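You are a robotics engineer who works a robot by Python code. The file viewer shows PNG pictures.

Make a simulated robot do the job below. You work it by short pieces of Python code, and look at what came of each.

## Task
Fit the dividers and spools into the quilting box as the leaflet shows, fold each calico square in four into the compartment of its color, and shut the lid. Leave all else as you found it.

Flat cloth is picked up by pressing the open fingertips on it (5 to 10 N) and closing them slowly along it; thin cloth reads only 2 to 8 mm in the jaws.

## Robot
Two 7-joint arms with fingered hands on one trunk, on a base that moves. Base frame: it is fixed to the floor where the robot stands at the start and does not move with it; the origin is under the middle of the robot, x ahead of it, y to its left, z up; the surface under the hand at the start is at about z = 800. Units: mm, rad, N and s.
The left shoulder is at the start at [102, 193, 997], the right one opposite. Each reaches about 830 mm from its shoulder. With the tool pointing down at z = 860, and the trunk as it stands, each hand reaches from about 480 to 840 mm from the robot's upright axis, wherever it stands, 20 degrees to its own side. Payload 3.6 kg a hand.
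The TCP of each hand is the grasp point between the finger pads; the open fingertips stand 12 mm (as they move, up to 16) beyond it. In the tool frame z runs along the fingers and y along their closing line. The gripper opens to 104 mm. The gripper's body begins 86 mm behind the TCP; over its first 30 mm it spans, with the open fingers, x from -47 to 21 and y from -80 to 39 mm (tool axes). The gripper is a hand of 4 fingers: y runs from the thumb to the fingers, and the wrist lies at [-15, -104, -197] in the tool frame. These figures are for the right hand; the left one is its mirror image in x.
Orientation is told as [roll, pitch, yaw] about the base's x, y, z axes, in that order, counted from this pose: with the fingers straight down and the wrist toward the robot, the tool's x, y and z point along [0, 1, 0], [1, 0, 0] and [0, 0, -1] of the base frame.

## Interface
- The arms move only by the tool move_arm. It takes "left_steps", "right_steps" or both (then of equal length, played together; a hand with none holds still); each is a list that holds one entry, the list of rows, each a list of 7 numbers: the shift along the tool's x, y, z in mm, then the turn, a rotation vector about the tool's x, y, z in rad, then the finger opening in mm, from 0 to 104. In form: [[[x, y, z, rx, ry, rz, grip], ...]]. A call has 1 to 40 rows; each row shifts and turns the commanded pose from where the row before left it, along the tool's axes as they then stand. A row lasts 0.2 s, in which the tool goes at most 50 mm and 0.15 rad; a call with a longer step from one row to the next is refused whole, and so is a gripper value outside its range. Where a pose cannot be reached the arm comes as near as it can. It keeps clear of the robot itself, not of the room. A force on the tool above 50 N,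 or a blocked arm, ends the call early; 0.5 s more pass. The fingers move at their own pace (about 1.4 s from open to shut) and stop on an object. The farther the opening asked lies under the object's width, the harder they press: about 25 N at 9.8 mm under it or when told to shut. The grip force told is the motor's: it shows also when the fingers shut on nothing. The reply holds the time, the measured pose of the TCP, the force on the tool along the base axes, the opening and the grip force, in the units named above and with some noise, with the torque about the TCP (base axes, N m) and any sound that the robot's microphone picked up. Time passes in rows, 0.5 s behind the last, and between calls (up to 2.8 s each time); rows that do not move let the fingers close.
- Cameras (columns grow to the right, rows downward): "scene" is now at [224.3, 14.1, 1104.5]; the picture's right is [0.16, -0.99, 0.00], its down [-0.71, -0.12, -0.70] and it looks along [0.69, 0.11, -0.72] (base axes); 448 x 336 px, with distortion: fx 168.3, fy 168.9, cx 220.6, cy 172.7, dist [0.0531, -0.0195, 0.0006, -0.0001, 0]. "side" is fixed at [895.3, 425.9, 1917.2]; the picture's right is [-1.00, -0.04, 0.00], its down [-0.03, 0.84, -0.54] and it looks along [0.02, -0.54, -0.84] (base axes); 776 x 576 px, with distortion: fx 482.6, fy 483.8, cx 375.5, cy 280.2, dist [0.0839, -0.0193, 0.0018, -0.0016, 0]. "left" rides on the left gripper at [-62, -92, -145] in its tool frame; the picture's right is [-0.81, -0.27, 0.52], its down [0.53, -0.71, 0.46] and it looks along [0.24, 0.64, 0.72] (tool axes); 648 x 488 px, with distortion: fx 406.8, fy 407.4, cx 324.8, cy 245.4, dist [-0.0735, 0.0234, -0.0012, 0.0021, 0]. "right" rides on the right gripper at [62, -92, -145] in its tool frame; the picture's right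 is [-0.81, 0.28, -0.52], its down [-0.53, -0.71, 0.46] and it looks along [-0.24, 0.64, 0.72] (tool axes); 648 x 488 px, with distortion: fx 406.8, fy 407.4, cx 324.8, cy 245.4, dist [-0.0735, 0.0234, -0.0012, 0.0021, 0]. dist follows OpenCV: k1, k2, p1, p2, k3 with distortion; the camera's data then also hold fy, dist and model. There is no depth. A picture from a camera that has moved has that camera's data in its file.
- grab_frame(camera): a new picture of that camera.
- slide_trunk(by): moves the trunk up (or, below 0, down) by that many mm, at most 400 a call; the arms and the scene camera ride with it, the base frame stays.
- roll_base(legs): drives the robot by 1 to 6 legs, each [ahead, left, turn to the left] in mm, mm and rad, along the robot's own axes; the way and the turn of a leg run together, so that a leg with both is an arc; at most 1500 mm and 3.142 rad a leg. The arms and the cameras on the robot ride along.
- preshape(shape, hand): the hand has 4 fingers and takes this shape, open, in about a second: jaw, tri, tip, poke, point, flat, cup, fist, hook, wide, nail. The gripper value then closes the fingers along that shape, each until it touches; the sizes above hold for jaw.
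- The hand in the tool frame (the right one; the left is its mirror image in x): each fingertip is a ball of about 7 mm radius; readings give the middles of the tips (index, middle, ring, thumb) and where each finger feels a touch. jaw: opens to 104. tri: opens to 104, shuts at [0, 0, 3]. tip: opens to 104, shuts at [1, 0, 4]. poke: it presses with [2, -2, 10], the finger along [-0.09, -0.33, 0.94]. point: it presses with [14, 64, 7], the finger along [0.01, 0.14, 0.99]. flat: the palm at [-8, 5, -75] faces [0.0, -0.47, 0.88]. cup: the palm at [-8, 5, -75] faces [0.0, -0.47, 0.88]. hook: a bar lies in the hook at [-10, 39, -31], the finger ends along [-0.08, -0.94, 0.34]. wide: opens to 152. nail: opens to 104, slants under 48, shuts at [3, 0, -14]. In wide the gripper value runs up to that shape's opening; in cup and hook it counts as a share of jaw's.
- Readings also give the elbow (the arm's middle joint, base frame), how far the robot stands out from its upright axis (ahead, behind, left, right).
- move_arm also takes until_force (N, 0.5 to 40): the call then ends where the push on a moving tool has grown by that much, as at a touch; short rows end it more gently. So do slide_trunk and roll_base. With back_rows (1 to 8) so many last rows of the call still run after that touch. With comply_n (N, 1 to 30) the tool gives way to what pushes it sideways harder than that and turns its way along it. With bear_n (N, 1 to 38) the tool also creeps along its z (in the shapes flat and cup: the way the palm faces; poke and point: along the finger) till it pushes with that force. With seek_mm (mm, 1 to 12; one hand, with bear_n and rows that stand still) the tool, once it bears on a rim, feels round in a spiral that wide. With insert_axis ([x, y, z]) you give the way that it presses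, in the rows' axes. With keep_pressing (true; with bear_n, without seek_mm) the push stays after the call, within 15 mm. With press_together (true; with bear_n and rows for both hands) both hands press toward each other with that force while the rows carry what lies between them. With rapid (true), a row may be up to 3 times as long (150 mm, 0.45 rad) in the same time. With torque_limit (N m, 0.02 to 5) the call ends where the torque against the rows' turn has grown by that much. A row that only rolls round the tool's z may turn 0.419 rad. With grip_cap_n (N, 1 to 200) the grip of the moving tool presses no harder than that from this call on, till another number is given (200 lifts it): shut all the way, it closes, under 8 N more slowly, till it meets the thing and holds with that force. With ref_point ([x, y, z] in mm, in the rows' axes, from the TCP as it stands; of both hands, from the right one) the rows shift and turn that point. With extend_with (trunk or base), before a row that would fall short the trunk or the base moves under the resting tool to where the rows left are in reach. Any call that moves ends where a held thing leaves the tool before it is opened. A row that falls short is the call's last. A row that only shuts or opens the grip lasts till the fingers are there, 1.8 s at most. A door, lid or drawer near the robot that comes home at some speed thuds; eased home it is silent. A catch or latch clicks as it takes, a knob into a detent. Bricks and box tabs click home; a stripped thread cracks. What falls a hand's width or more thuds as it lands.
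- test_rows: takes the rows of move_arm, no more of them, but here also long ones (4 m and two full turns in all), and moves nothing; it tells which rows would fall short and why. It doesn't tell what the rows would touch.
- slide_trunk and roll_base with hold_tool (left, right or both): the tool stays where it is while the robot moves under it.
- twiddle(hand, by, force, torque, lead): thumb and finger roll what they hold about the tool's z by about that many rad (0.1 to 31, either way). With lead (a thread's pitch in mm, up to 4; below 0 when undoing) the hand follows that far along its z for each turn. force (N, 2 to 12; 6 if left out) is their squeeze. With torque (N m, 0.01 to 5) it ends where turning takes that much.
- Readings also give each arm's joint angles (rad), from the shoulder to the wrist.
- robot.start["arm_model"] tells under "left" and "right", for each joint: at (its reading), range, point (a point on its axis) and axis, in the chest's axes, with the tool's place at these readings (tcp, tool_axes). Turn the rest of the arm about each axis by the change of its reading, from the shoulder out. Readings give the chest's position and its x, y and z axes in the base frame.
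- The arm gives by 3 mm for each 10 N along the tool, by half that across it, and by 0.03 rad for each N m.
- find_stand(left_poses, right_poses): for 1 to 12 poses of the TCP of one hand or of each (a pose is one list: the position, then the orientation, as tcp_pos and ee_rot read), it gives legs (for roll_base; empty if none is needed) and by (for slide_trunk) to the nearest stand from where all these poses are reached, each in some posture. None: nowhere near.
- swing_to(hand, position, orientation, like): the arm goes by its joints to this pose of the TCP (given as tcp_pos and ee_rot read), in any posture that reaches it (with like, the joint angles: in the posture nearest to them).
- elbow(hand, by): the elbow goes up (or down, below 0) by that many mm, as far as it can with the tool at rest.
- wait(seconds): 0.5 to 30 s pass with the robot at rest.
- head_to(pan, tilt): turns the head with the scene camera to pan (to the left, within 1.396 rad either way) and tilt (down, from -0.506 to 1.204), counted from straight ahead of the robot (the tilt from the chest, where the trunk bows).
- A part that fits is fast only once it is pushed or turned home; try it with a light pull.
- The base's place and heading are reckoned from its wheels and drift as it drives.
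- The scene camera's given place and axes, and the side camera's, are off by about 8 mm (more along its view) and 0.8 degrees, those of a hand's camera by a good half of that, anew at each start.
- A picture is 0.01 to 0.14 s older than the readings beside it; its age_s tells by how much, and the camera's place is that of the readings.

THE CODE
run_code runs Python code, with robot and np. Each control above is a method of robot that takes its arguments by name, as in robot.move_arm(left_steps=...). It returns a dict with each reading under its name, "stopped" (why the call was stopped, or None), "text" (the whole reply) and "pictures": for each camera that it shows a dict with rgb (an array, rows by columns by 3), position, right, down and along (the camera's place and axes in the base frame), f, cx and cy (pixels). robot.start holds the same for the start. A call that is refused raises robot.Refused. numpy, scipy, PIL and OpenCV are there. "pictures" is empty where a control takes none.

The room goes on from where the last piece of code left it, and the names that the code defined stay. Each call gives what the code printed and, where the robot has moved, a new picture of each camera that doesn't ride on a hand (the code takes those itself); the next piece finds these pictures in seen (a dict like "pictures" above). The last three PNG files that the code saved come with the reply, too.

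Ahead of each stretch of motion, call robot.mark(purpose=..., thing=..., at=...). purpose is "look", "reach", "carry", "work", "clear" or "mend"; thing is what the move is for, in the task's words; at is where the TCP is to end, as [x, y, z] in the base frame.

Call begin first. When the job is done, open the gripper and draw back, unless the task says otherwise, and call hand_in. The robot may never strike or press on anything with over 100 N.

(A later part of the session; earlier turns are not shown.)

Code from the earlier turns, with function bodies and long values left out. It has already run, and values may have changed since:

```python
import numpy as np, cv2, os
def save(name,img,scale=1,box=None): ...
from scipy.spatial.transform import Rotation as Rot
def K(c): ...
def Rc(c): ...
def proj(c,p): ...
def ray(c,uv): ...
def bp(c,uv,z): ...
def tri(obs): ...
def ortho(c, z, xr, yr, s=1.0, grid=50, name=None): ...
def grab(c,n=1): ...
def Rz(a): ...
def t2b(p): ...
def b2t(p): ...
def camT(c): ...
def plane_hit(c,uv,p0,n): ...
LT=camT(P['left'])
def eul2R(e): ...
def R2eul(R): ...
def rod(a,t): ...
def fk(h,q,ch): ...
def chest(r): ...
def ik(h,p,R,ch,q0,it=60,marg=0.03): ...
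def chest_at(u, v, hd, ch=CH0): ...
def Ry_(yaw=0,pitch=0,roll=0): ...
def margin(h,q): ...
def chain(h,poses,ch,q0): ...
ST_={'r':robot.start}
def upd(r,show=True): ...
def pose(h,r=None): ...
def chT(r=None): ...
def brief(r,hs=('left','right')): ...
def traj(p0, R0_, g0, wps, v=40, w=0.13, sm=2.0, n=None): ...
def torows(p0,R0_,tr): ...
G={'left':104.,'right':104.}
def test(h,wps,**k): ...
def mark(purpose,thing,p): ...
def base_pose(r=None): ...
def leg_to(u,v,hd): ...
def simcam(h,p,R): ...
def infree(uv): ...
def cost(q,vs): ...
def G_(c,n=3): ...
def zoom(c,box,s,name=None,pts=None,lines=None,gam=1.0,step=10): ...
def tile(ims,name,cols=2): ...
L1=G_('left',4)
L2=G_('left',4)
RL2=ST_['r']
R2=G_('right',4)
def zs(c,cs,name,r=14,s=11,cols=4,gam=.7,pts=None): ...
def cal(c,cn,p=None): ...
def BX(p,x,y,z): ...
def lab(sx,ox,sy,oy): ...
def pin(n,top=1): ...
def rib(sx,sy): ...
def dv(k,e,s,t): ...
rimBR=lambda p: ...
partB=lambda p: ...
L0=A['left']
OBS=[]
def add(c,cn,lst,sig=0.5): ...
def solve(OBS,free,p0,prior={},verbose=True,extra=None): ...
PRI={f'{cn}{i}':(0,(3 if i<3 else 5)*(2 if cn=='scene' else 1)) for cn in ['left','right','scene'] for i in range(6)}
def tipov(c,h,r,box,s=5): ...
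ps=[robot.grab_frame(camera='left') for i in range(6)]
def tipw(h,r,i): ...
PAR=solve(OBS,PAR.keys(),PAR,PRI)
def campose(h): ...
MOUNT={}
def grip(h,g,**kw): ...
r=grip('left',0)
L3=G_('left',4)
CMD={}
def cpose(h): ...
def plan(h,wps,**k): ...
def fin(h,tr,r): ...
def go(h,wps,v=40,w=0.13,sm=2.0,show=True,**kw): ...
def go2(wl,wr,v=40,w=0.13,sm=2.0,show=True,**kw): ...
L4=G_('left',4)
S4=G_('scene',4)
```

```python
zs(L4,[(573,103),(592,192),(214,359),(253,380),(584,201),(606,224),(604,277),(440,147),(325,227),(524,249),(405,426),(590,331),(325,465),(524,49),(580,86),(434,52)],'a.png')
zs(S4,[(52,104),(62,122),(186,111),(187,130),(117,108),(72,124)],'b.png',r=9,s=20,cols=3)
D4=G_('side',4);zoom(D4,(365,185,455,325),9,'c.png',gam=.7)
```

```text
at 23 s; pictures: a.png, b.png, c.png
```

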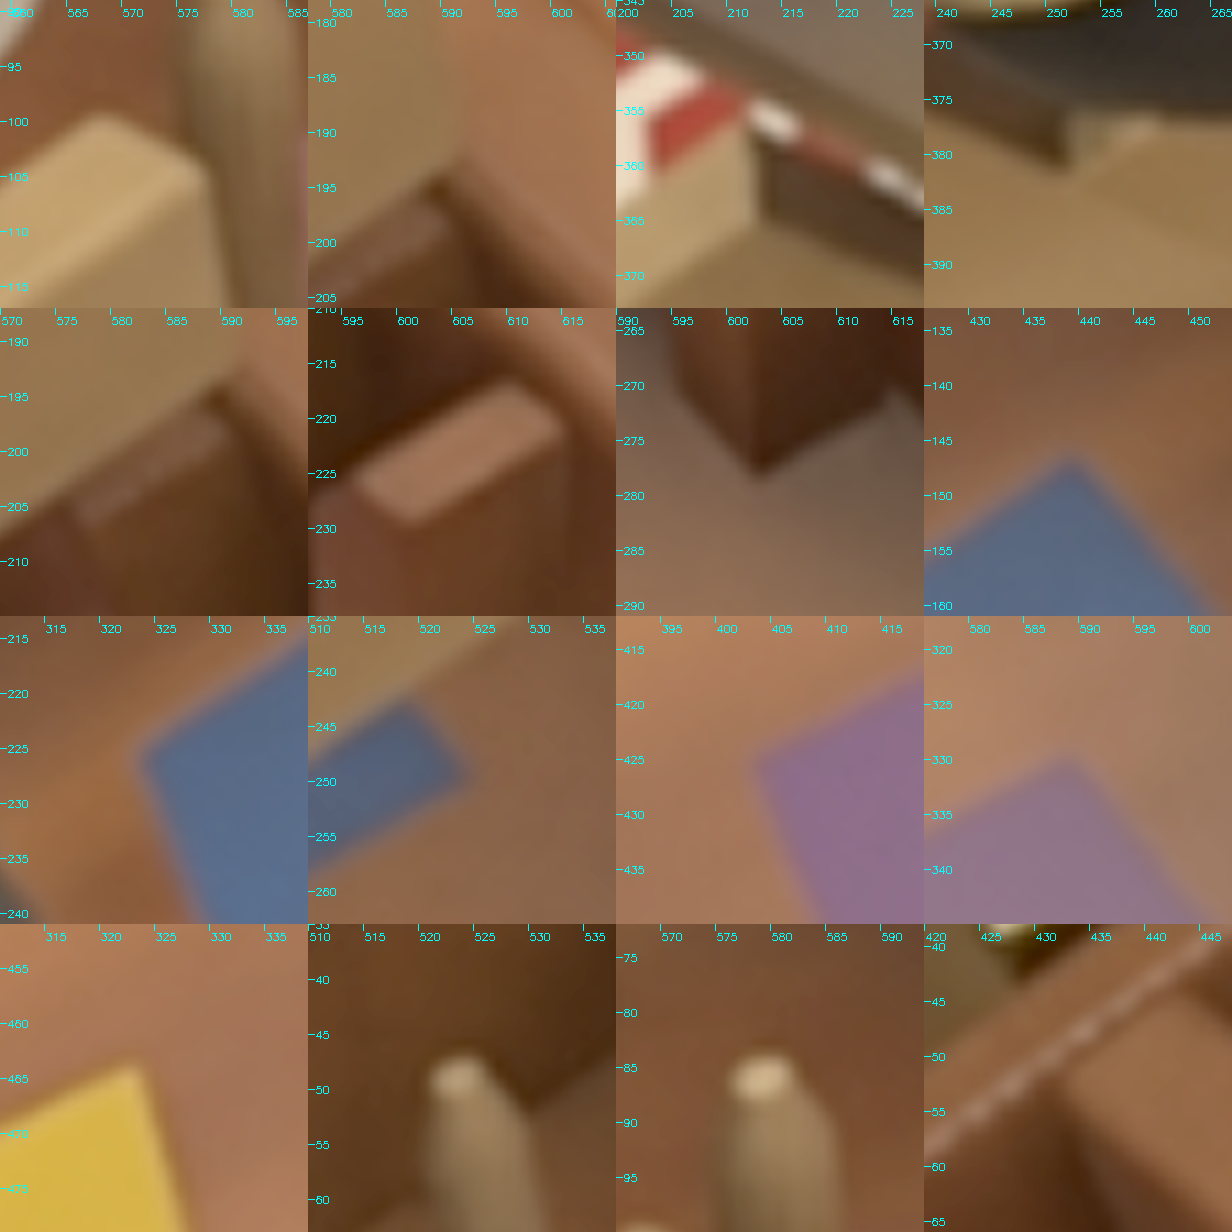

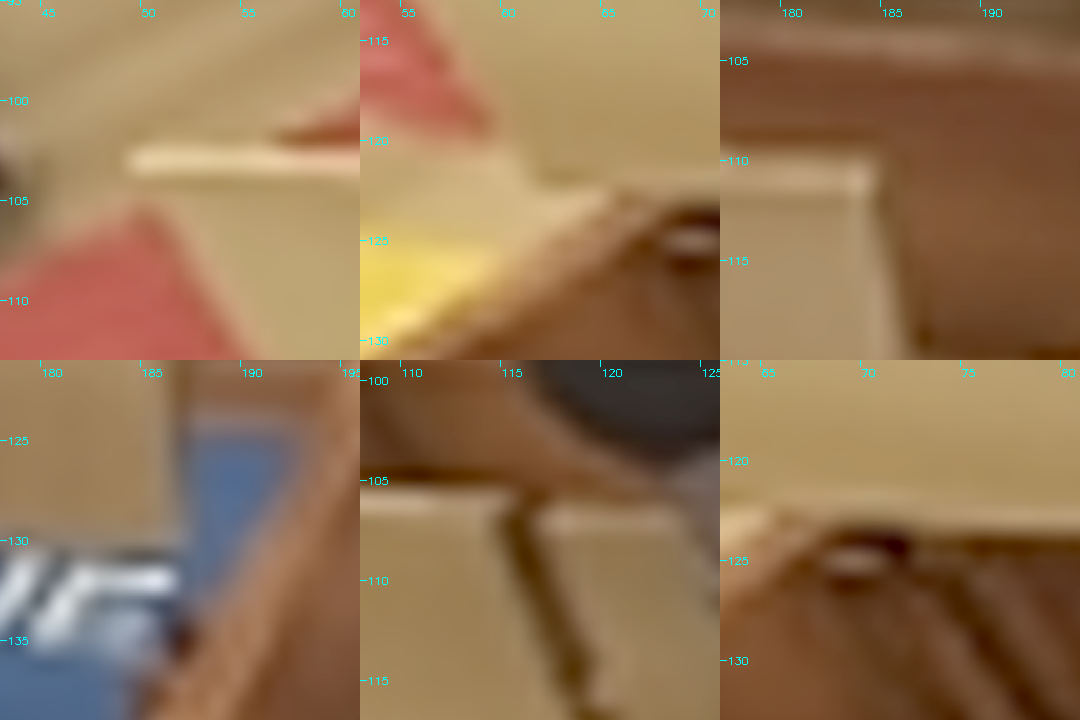

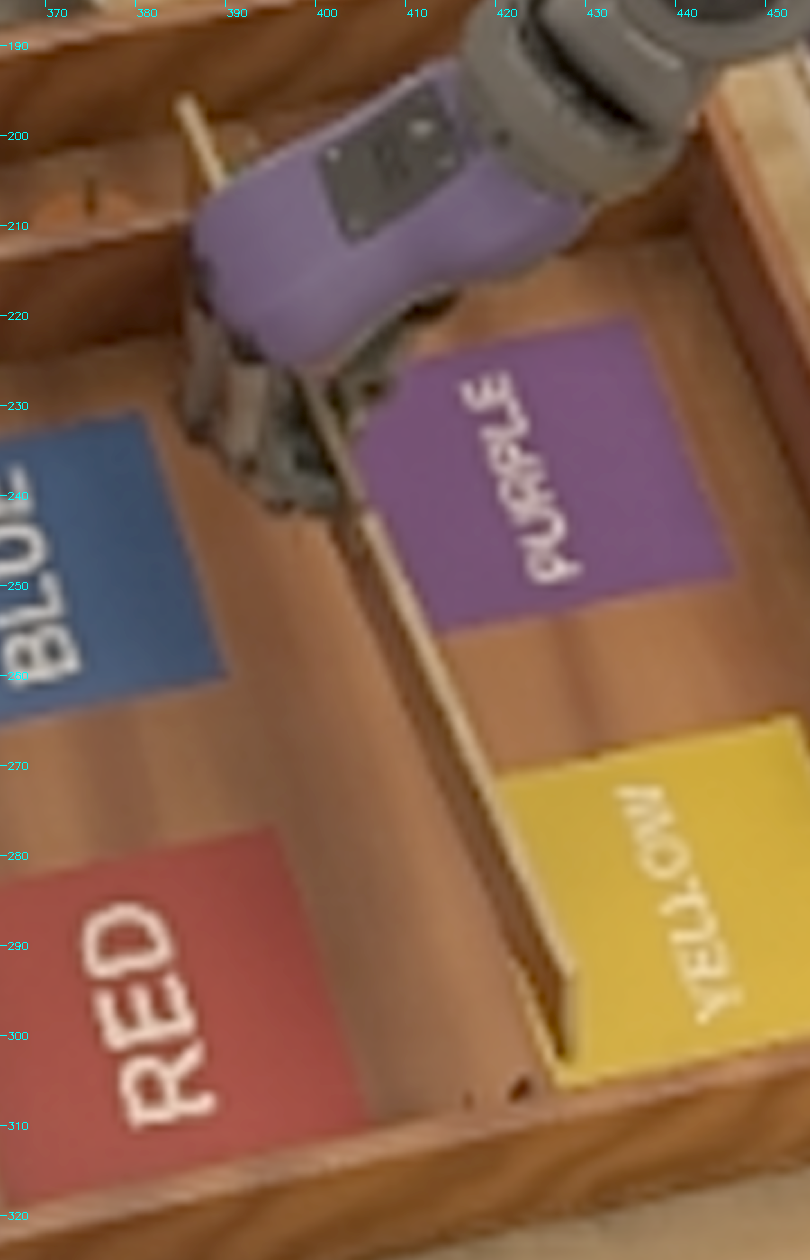

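```python
for i in range(6): PAR[f'side{i}']=0.;PRI[f'side{i}']=(0,15 if i<3 else 20)
def cal(c,cn,p=None):
    p=p or PAR
    d=dict(c);R=Rc(c);x=np.array([p[f'{cn}{i}'] for i in range(6)])
    if 'fid' in c: x=x+np.array([p.get(f"{c['fid']}_{i}",0) for i in range(6)])
    d['position']=c['position']+R.T@x[:3];R=Rot.from_rotvec(x[3:]/1000).as_matrix()@R
    d['right'],d['down'],d['along']=R;return d
def fid(c,n,sp=0.8,sr=1.5):
    c['fid']=n
    for i in range(6): PAR[f'{n}_{i}']=0.;PRI[f'{n}_{i}']=(0,sp if i<3 else sr)
for c,n in [(L0,'L0'),(L1,'L1'),(L2,'L2'),(L4,'L4'),(S4,'S4')]: fid(c,n)
def hd(k,y,s,z,ny=0):  # y in half lengths (+left) plus ny mm, s side (+back), z 1 top/0 bottom
    return lambda p:np.array([p[k+'x'],p[k+'y'],p[k+'z']])+Rot.from_euler('xyz',[p[k+'rx']/1000,p[k+'ry']/1000,p[k+'rz']/1000]).as_matrix()@np.array([s*p['th'],y*p['LL']+ny*p['nw'],(z-0.5)*p['H']])
PAR.update(hx=727,hy=-548,hz=903,hrx=0,hry=0,hrz=0,nw=2.7);PRI['nw']=(2.7,0.5)
add(L4,'left',[(hd('h',-1,1,1),(568.2,99.3)),(hd('h',-1,-1,1),(577.6,105)),(hd('h',-1,-1,0),(591.5,193)),(hd('h',0,-1,1,1),(213.2,365.2)),(hd('h',0,1,1,1),(212.5,355)),
 (rib(-1,-1),(605.5,223)),(rib(1,-1),(583.5,201)),(lab(1,1,-1,1),(439.5,146)),(lab(1,1,-1,-1),(323.3,226)),(lab(1,-1,-1,1),(525,249.7)),(lab(-1,-1,-1,-1),(403.4,425.4)),(lab(-1,-1,-1,1),(589.5,329.7)),(lab(-1,-1,1,-1),(323.3,463.4)),(pin('white'),(523.6,49.2)),(pin('pink'),(579.2,86)),(partB,(432.3,52.5))])
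add(L4,'left',[(hd('h',0,-1,0.5,1),(252,381.5))],1.5)
add(S4,'scene',[(hd('h',1,0,1),(49.3,103)),(hd('h',1,-1,0),(62,122.3)),(hd('h',-1,0,1),(184.7,111)),(hd('h',-1,-1,0),(187,130.5)),(hd('h',0,0,1),(116.2,106.6)),(rib(-1,1),(69.7,125)),
 (lab(-1,-1,1,1),(83.3,145.7)),(lab(-1,-1,1,-1),(120.5,149.8)),(lab(-1,-1,-1,-1),(138.8,152.2)),(lab(1,-1,-1,-1),(149.3,140.5))],0.5)
add(D4,'side',[(hd('h',-1,0,1),(385.2,195.7)),(hd('h',1,0,1),(428.3,293.3)),(hd('h',1,0,0),(427.8,303)),(hd('h',0,0,1),(405.8,241.3)),(lab(1,-1,-1,1),(380.7,230.3)),(lab(1,-1,-1,-1),(390.5,260.3)),(lab(-1,1,-1,1),(435.5,219.8)),(lab(-1,1,-1,-1),(447,249)),(lab(1,-1,1,-1),(395.4,276.6)),(lab(-1,1,1,-1),(453.3,264.2)),(lab(-1,-1,1,1),(427,306.2))],0.4)
PAR=solve(OBS,list(PAR.keys()),PAR,PRI)
def inbox(p,x): return Rz(-p['ba']/1000)@(x-np.array([p['bu'],p['bv'],p['zf']]))
for e in (1,-1):
    for z in (0,1): print(e,z,inbox(PAR,hd('h',e,0,z)(PAR)))
```

```text
{'bu': '725.2±2.0', 'bv': '-548.7±1.4', 'ba': '3.4±2.3', 'zf': '814.6±2.1', 'hr': '53.7±1.1', 'a': '164.4±1.3', 'b': '166.1±0.6', 'l': '54.9±0.2', 'd': '82.8±0.2', 'py': '-213.2±0.6', 'ps': '54.0±0.2', 'ph': '33.8±0.5', 'rr': '20.0±1.0', 'rib': '7.2±0.1', 'ribh': '52.2±0.4', 'ribo': '162.2±0.5', 'wr': '251.1±0.8', 'pt': '9.0±1.0', 'Lu': '560.8±1.6', 'Lv': '-1019.0±1.0', 'La': '3.6±2.2', 'Du': '611.8±1.7', 'Dv': '-1018.8±1.0', 'Da': '2.6±2.3', 'LL': '164.5±0.4', 'th': '2.3±0.1', 'zt': '860.7±2.0', 'H': '49.3±0.3', 'left0': '-1.1±0.9', 'left1': '6.5±0.8', 'left2': '6.4±2.4', 'left3': '-2.3±1.9', 'left4': '3.9±1.8', 'left5': '-4.2±1.8', 'right0': '-4.6±1.4', 'right1': '-0.3±1.4', 'right2': '0.0±2.3', 'right3': '2.2±3.9', 'right4': '0.3±3.4', 'right5': '7.5±3.0', 'scene0': '2.1±1.5', 'scene1': '-1.1±1.8', 'scene2': '-4.6±2.4', 'scene3': '-2.2±4.2', 'scene4':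 '1.3±2.4', 'scene5': '-8.8±2.2', 'side0': '6.4±6.6', 'side1': '3.3±7.7', 'side2': '1.3±6.0', 'side3': '-0.6±5.8', 'side4': '4.0±4.8', 'side5': '-0.3±4.2', 'L0_0': '-0.1±0.6', 'L0_1': '0.5±0.6', 'L0_2': '-0.6±0.6', 'L0_3': '-0.4±1.2', 'L0_4': '0.2±1.2', 'L0_5': '-0.8±1.1', 'L1_0': '-0.8±0.6', 'L1_1': '-0.0±0.5', 'L1_2': '0.4±0.6', 'L1_3': '0.2±1.2', 'L1_4': '1.1±1.3', 'L1_5': '-0.2±1.1', 'L2_0': '-0.5±0.7', 'L2_1': '-0.1±0.6', 'L2_2': '0.1±0.7', 'L2_3': '-0.1±1.4', 'L2_4': '-0.1±1.4', 'L2_5': '0.3±1.4', 'L4_0': '0.8±0.6', 'L4_1': '-0.2±0.6', 'L4_2': '0.3±0.6', 'L4_3': '-0.0±1.2', 'L4_4': '-0.4±1.3', 'L4_5': '0.4±1.1', 'S4_0': '-0.3±0.7', 'S4_1': '-0.1±0.6', 'S4_2': '-0.2±0.7', 'S4_3': '-0.1±1.3', 'S4_4': '0.5±1.2', 'S4_5': '0.0±1.4', 'hx': '721.2±2.0', 'hy': '-548.2±1.4', 'hz': '903.0±2.0', 'hrx': '7.8±3.1', 'hry': '78.0±6.7', 'hrz': '71.4±3.5', 'nw': '2.6±0.4'}
rms 0.56 big []
1 0 [-16.996 164.727  65.099]
1 1 [-13.136 164.606 114.246]
-1 0 [   5.13  -163.523   62.552]
-1 1 [   8.99  -163.644  111.699]
at 23 s; pictures: none, as the robot has not moved
```

```python
def heldpose(p,k): return np.array([p[k+'x'],p[k+'y'],p[k+'z']]),Rot.from_euler('xyz',[p[k+'rx']/1000,p[k+'ry']/1000,p[k+'rz']/1000]).as_matrix()
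def toolfor(k,dz,yaw=0,h='left'):
    ph,Rh=heldpose(PAR,k);pt,Rt=cpose(h);Rd=Rz(PAR['ba']/1000+yaw);pd=BX(PAR,0,0,PAR['H']/2+dz)
    D=Rd@Rh.T;return pd+D@(pt-ph),D@Rt
pt,Rt=toolfor('h',56);print(pt,R2eul(Rt))
go('left',[(pt,Rt,None)],v=10,w=0.05)
L5=G_('left',4);S5=G_('scene',4);D5=G_('side',4)
def divlines(c,ph,Rh,p=None):
    p=p or PAR;o=[]
    for s in (-1,1):
        cs=np.array([[s*p['th'],y*p['LL'],z*p['H']/2] for y,z in [(-1,-1),(-1,1),(1,1),(1,-1),(-1,-1)]])
        pts=np.concatenate([np.linspace(cs[i],cs[i+1],20) for i in range(4)])
        o.append(proj(c,pts@Rh.T+ph))
    return o
ph,Rh=BX(PAR,0,0,PAR['H']/2+56),Rz(PAR['ba']/1000)
ribs=np.array([rib(a,b)(PAR) for a in(-1,1) for b in (-1,1)])
def ov(c,cn,box,s,name=None):
    cc=cal(c,cn);return zoom(c,box,s,name,pts=proj(cc,ribs),lines=divlines(cc,ph,Rh),gam=.7)
save('a.png',L5['rgb'],2)
tile([ov(L5,'left',(540,100,648,280),5),ov(D5,'side',(365,185,455,325),6.5)],'b.png')
ov(S5,'scene',(40,90,200,150),9,'c.png')
```

```text
[ 727.339 -595.768  901.791] [-0.002 -0.078 -0.068]
t 24.0 stopped: None
  left [ 727.  -594.5  902.3] [-0.006 -0.075 -0.067] F [-0.3  0.2 -0.6] M [-0.03  0.06  0.01] w 0.7 gf 24.5 q [ 2.46  1.2  -1.53  1.94  1.28 -1.21  0.72]
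  | left_touch: [[-6.2, 3.0, 4.8], [10.0, 1.6, 2.1], [26.5, -0.2, 0.3], [0.1, -2.6, 1.7]]
  | left joints allow a turn about the tool's z of: [2.793, -2.793]
at 24 s; pictures: scene, side, a.png, b.png, c.png
```

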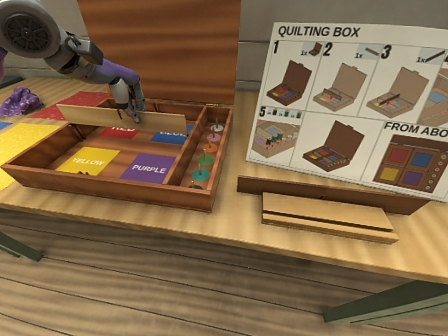

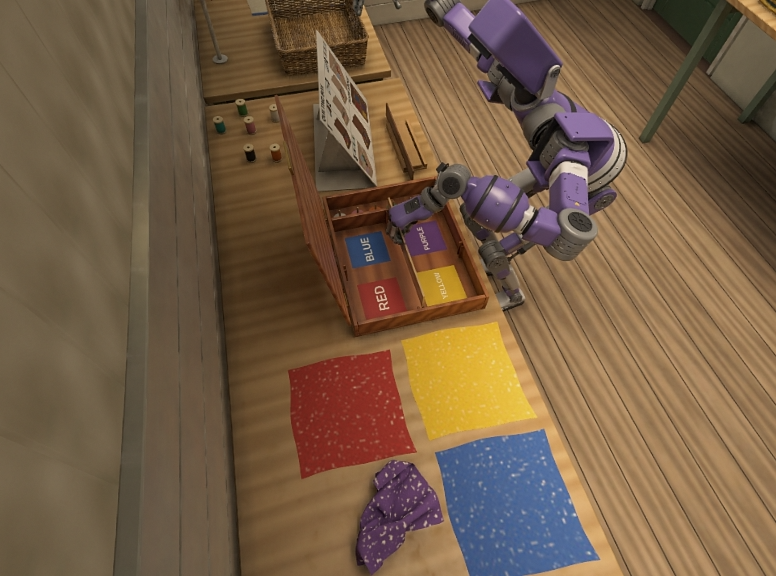

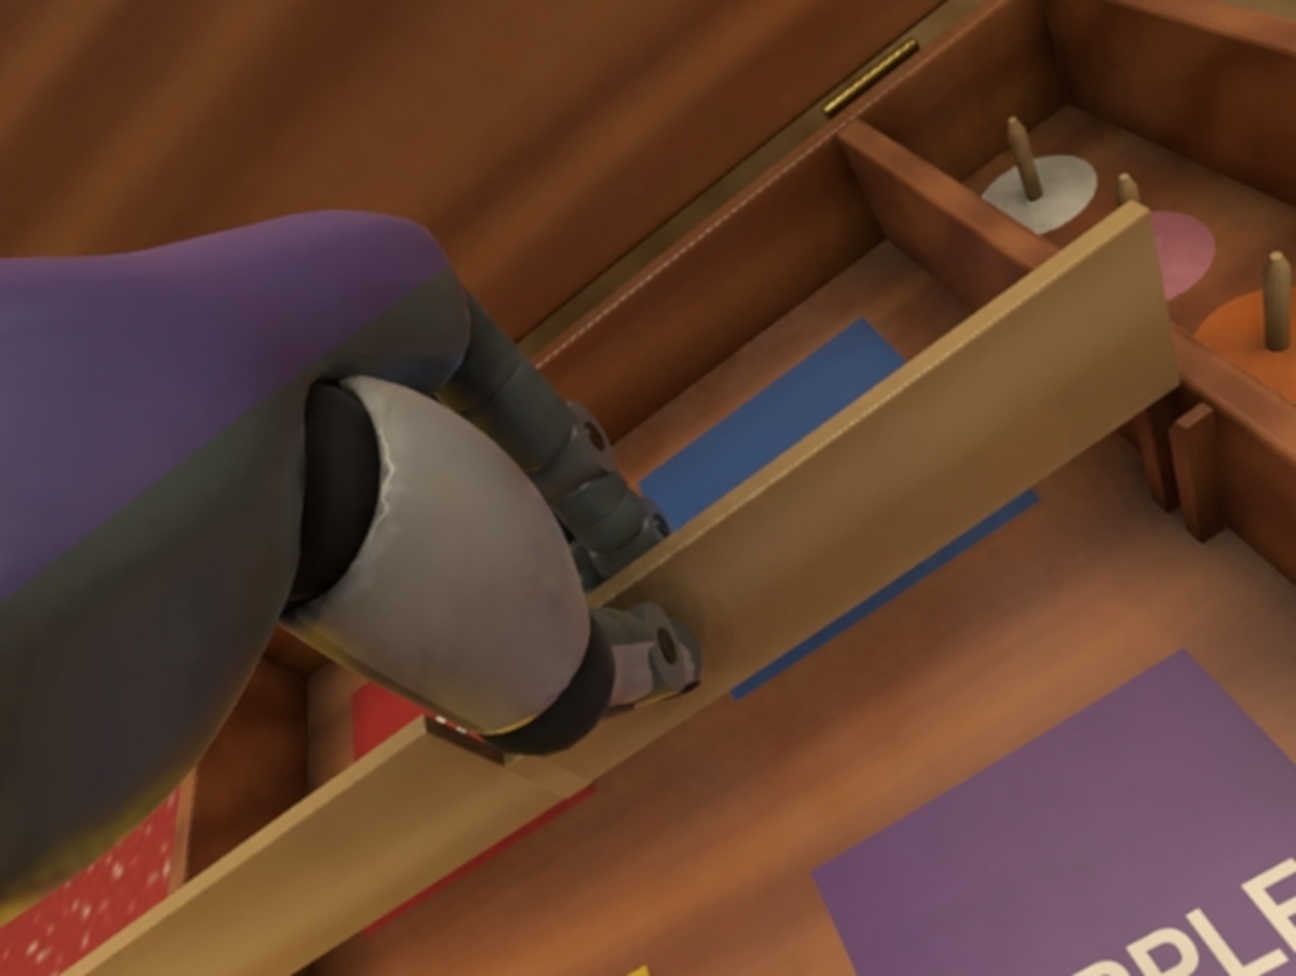

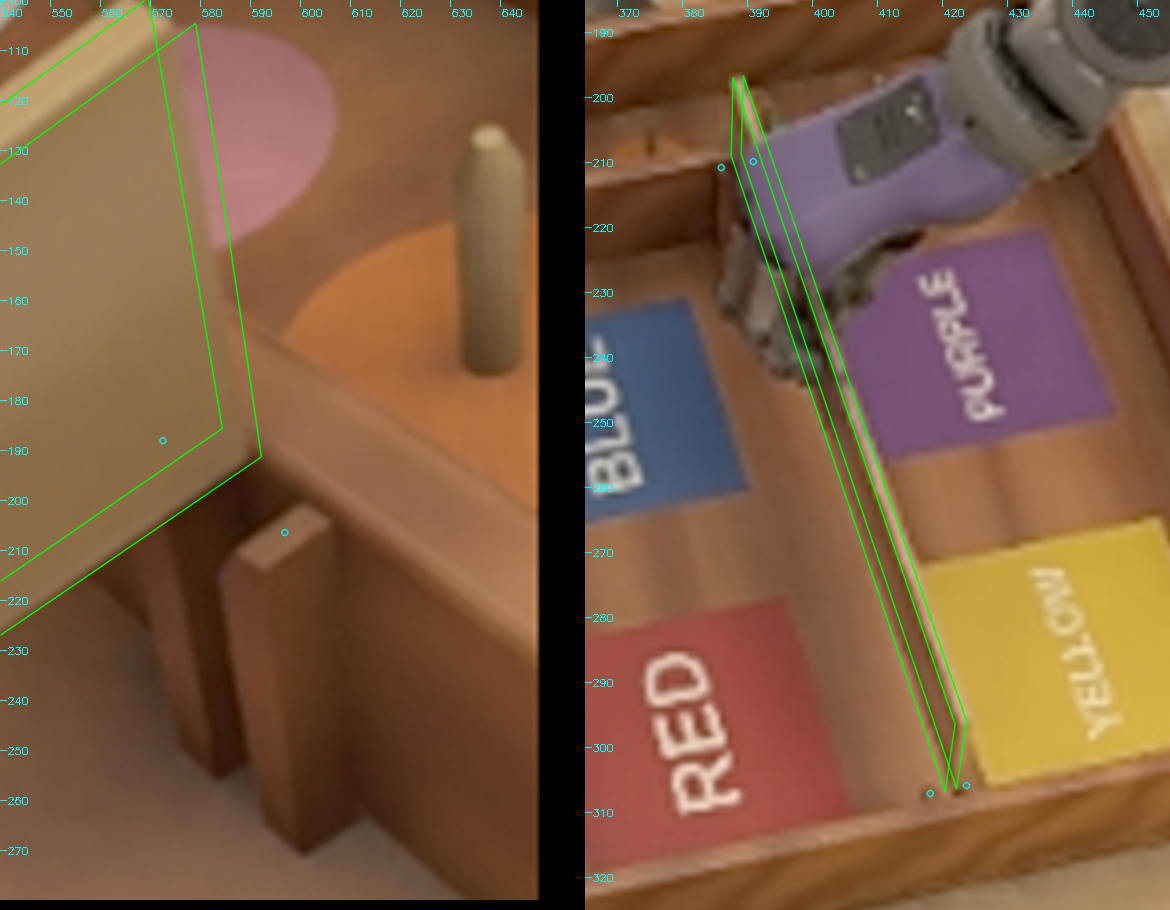

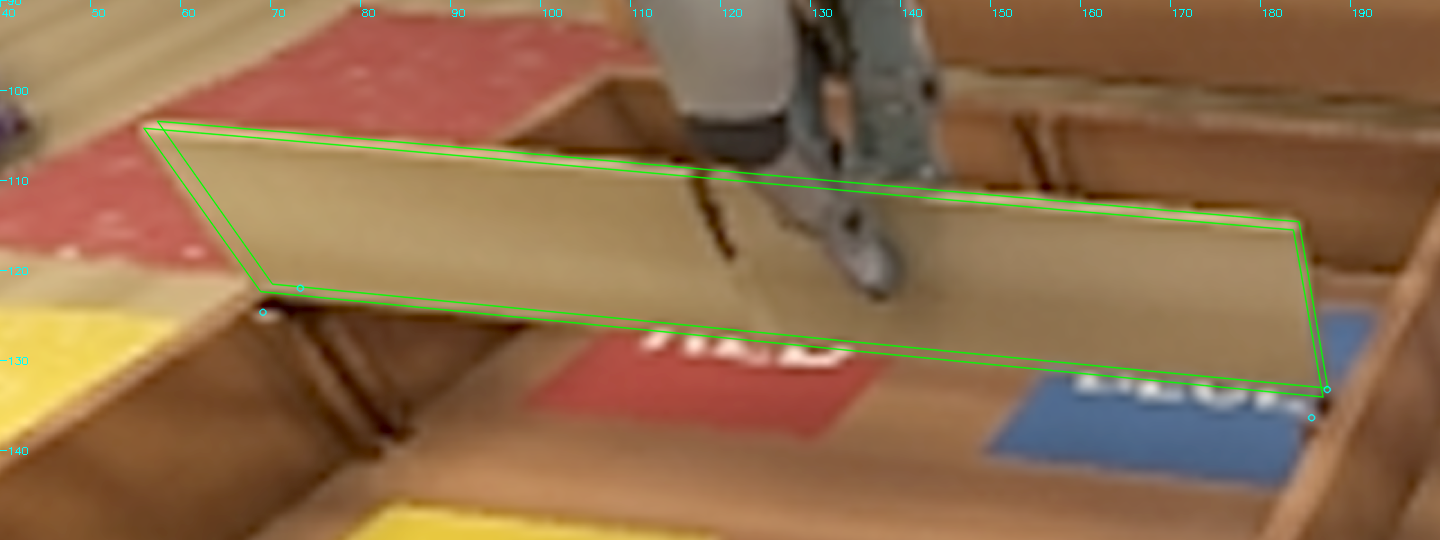

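```python
p,R=cpose('left')
r=go('left',[(p+[0,-0.8,-2],None,None,3),(p+[0,-0.8,-14],None,None,4),(p+[0,-0.8,-62],None,None,5)],sm=1,until_force=6)
L6=G_('left',4);S6=G_('scene',4);save('a.png',L6['rgb'],2);zoom(S6,(40,90,200,170),9,'b.png',gam=.7)
print(p)
```

```text
(cmd reset; off by [0.9 1.2 5.4] )
t 27.7 stopped: stopped in row 15 (left hand): the force on the tool changed by as much as was asked; the commanded pose now lies on the row's line, as far along as the tool got
  left [ 728.2 -595.3  845.2] [-0.003 -0.088 -0.063] F [1.  0.7 1.1] M [ 0.05 -0.01  0.  ] w 0.5 gf 25.1 q [ 2.33  1.23 -1.56  2.    1.14 -1.09  0.79]
  | left_touch: [[-6.5, 1.9, 4.1], [9.9, 1.2, 2.8], [27.5, 0.7, -1.5], [-0.2, -3.3, 1.4]]
  | left joints allow a turn about the tool's z of: [3.316, -2.793]
  | stopped in row 15 (left hand): the force on the tool changed by as much as was asked; the commanded pose now lies on the row's line, as far along as the tool got
[ 727.339 -595.768  901.791]
at 28 s; pictures: scene, side, a.png, b.png
```

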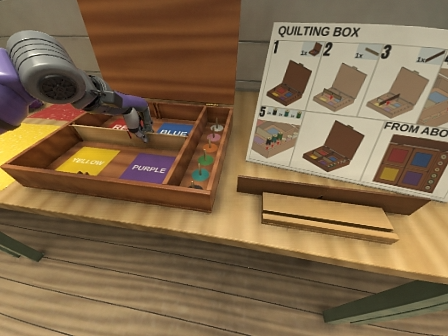

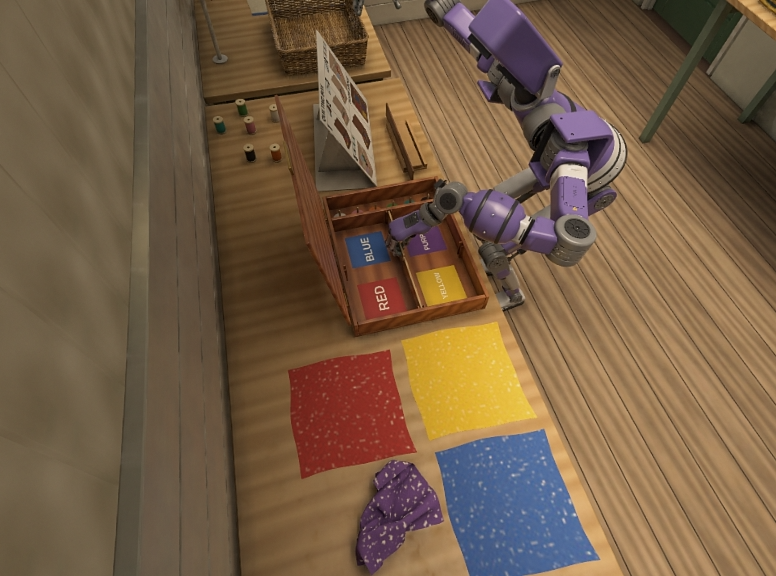

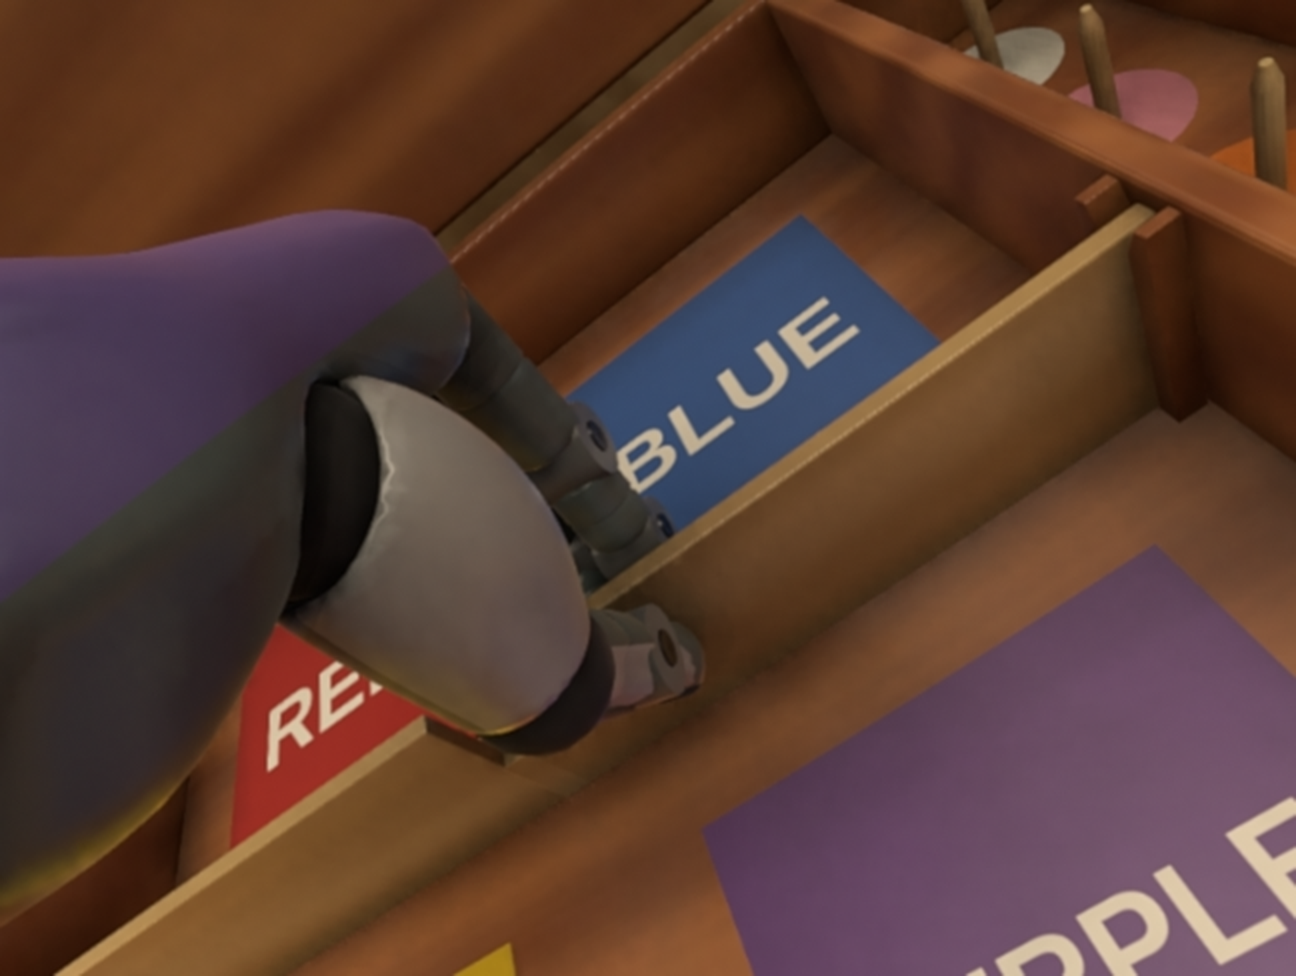

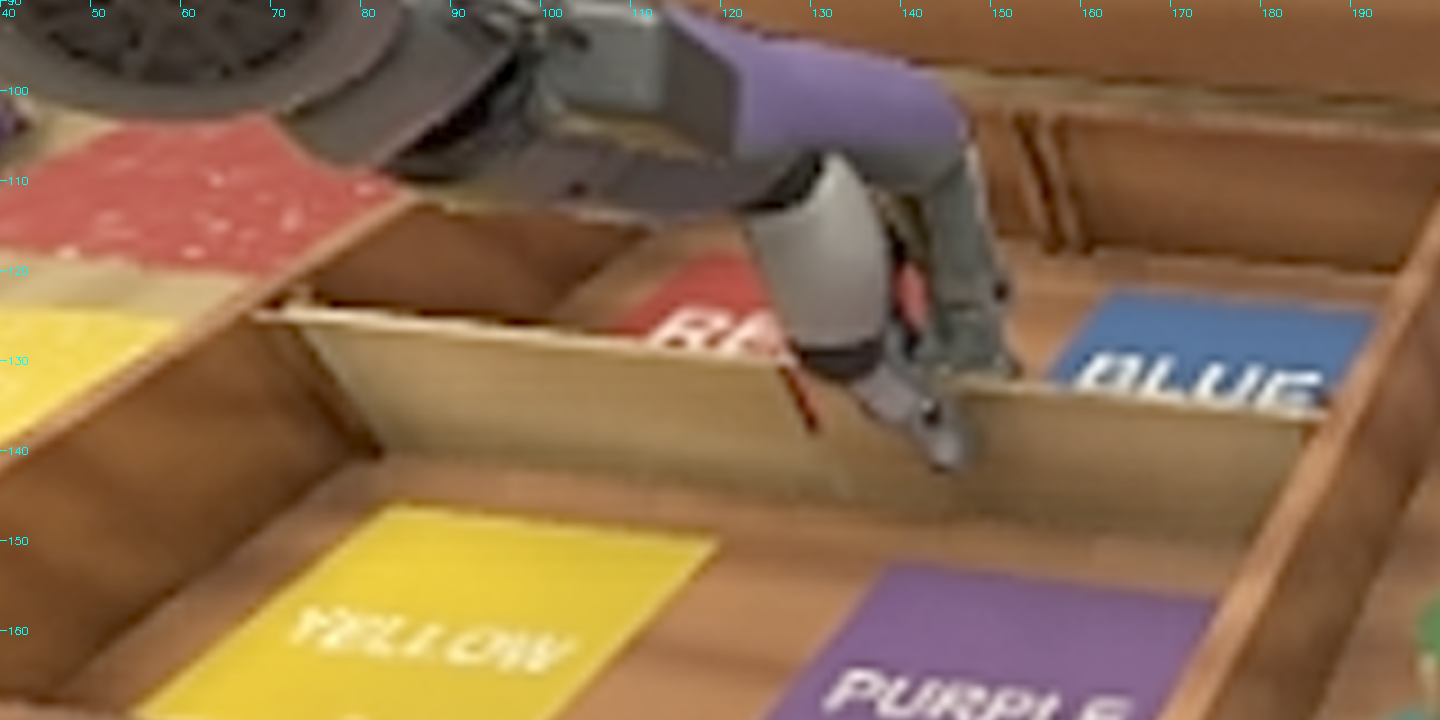

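```python
p,R=cpose('left')
mark('work','light divider',p)
r=go('left',[(p+[0,0,-5],None,None,2)],sm=1,until_force=11)
p,R=cpose('left')
mark('clear','light divider',p+[0,0,55])
grip('left',34)
mark('reach','dark divider',(611.8,-1074,844))
go('left',[(p+[0,0,42],None,None,25),((700,-660,925),Ry_(),None),((618,-1030,920),None,None),((611.8,-1074,884),None,None,30)])
L7=G_('left',4);RL7=ST_['r']
c=cal(L7,'left');zoom(L7,(0,0,648,488),2,'a.png',lines=divlines(c,np.array([PAR['Du'],PAR['Dv'],PAR['zt']-PAR['H']/2]),Rz(PAR['Da']/1000)),step=50)
```

```text
t 28.9 stopped: None
  left [ 727.4 -594.   844.5] [-0.005 -0.086 -0.061] F [ 2.2 -1.   9.6] M [0.02 0.04 0.06] w 0.8 gf 25.2 q [ 2.33  1.23 -1.56  2.    1.14 -1.09  0.79]
  | left_touch: [[-7.1, 2.2, 3.7], [9.9, 1.5, 1.0], [27.4, 0.0, -0.3], [0.0, -2.8, 3.2]]
  | left joints allow a turn about the tool's z of: [3.316, -2.793]
t 31.2 stopped: None
  left [ 727.5 -594.   844.9] [-0.005 -0.086 -0.061] F [ 0.8 -0.6  0.2] M [0.   0.01 0.02] w 34.8 gf 0.0 q [ 2.33  1.23 -1.56  2.    1.14 -1.09  0.79]
  | left joints allow a turn about the tool's z of: [3.142, -2.793]
  tips [[-5.8, 24.8, 4.5], [10.9, 23.9, 3.7], [28.3, 25.3, 0.9], [-0.5, -24.8, 2.6]]
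t 35.2 stopped: None
  left [  610.5 -1074.8   883.6] [0.004 0.005 0.003] F [ 0.1 -0.5 -0.5] M [ 0.02  0.02 -0.01] w 35.4 gf 0.0 q [ 2.57 -0.21 -1.57  1.58  1.27 -1.63  1.77]
  | left joints allow a turn about the tool's z of: [2.618, -0.524]
at 35 s; pictures: scene, side, a.png
```

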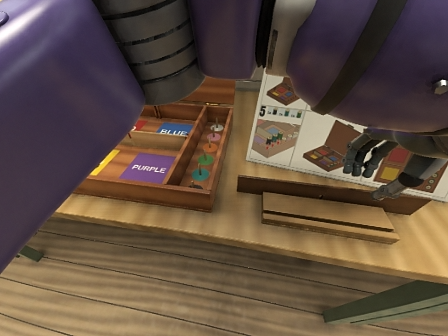

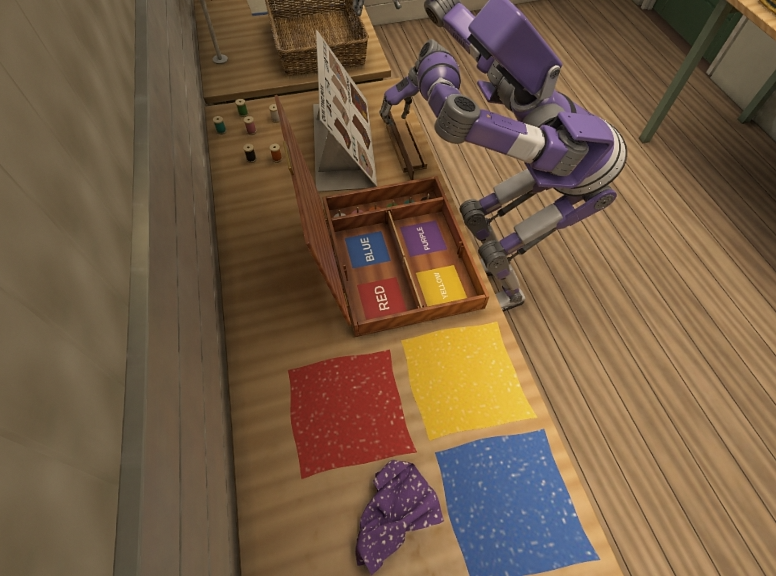

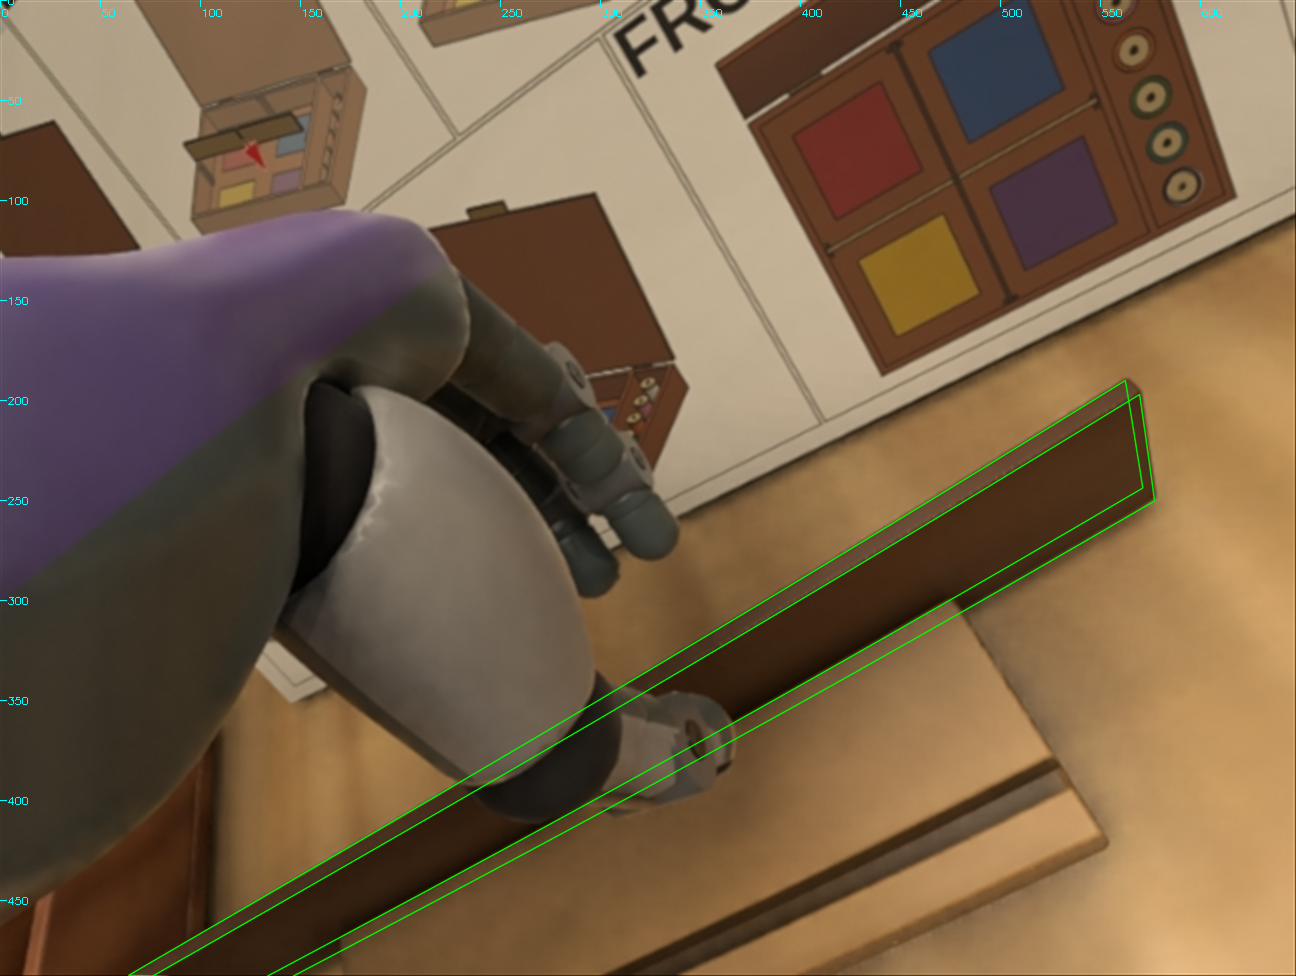

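```python
go('left',[((611.8,-1074,844),None,None)],v=20)
r=grip('left',0)
Rin=Rz(-np.pi/2+0.003)@eul2R([-0.002,-0.078,-0.068])
wps=[((611.8,-1074,885),None,None,20),((612,-1055,926),None,None,30),((620,-880,932),Ry_(-0.12),None),((645,-570,928),Rin,None),((669.7,-550.8,912),Rin,None,20)]
test('left',wps)
```

```text
t 36.4 stopped: None
  left [  609.1 -1073.3   843.7] [0.004 0.005 0.001] F [-0.1  1.1 -0.8] M [ 0.02 -0.04  0.  ] w 35.4 gf 0.1 q [ 2.48 -0.21 -1.62  1.62  1.19 -1.61  1.82]
  | left joints allow a turn about the tool's z of: [2.618, -0.349]
t 38.5 stopped: None
  left [  610.4 -1073.    844.4] [0.006 0.005 0.001] F [3.4 2.8 0.2] M [ 0.06 -0.04 -0.08] w 1.8 gf 24.8 q [ 2.48 -0.21 -1.62  1.62  1.19 -1.61  1.82]
  | left_touch: [[-7.9, 2.5, 3.7], [11.4, 2.6, 4.0], [28.0, 1.6, 1.1], [-1.2, -3.2, 2.4]]
  | left joints allow a turn about the tool's z of: [2.618, -0.349]
  tips [[-7.6, 6.3, 3.9], [11.4, 6.9, 4.3], [28.5, 6.0, 0.9], [-1.6, -8.4, 1.9]]
24 rows: every row is in reach
left fingertips at the last pose, as now bent (base frame): [[785.0, -358.0, 909.0], [804.0, -355.0, 908.0], [821.0, -351.0, 911.0], [789.0, -343.0, 908.0]]
at 39 s; pictures: scene, side
```

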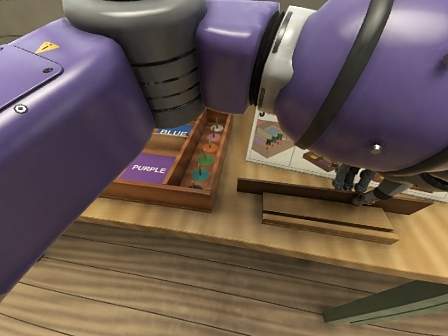

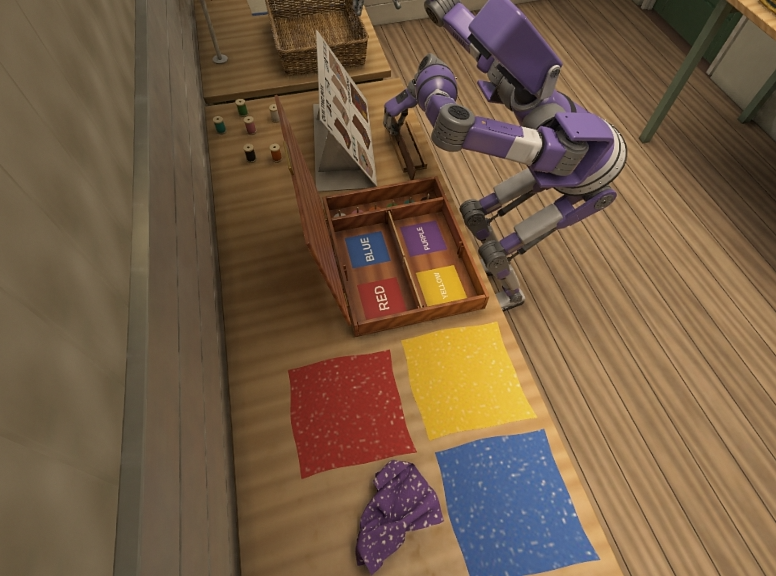

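```python
mark('carry','dark divider',(669.7,-550.8,846))
go('left',wps)
L8=G_('left',4);RL8=ST_['r'];S8=G_('scene',4);D8=G_('side',4)
ph,Rh=BX(PAR,0,0,PAR['H']/2+64),Rz(PAR['ba']/1000-np.pi/2)
ribs=np.array([BX(PAR,b*PAR['ribo'],a*PAR['rib'],PAR['ribh']) for a in(-1,1) for b in (-1,1)])
ov(L8,'left',(0,0,648,488),2,'a.png');ov(S8,'scene',(40,80,200,190),8,'b.png');ov(D8,'side',(330,205,480,285),9,'c.png')
```

```text
t 43.7 stopped: None
  left [ 668.4 -549.   912.7] [-0.013 -0.08  -1.638] F [-0.4 -0.5 -1.5] M [0.04 0.03 0.01] w 0.0 gf 25.2 q [ 2.28  1.08 -1.27  1.26  2.22 -1.77 -1.28]
  | left_touch: [[-6.6, 2.5, 3.9], [10.6, 0.9, 3.5], [27.1, -2.4, 0.1], [0.1, -2.3, 3.5]]
  | left joints allow a turn about the tool's z of: [1.047, -4.363]
at 44 s; pictures: scene, side, a.png, b.png, c.png
```

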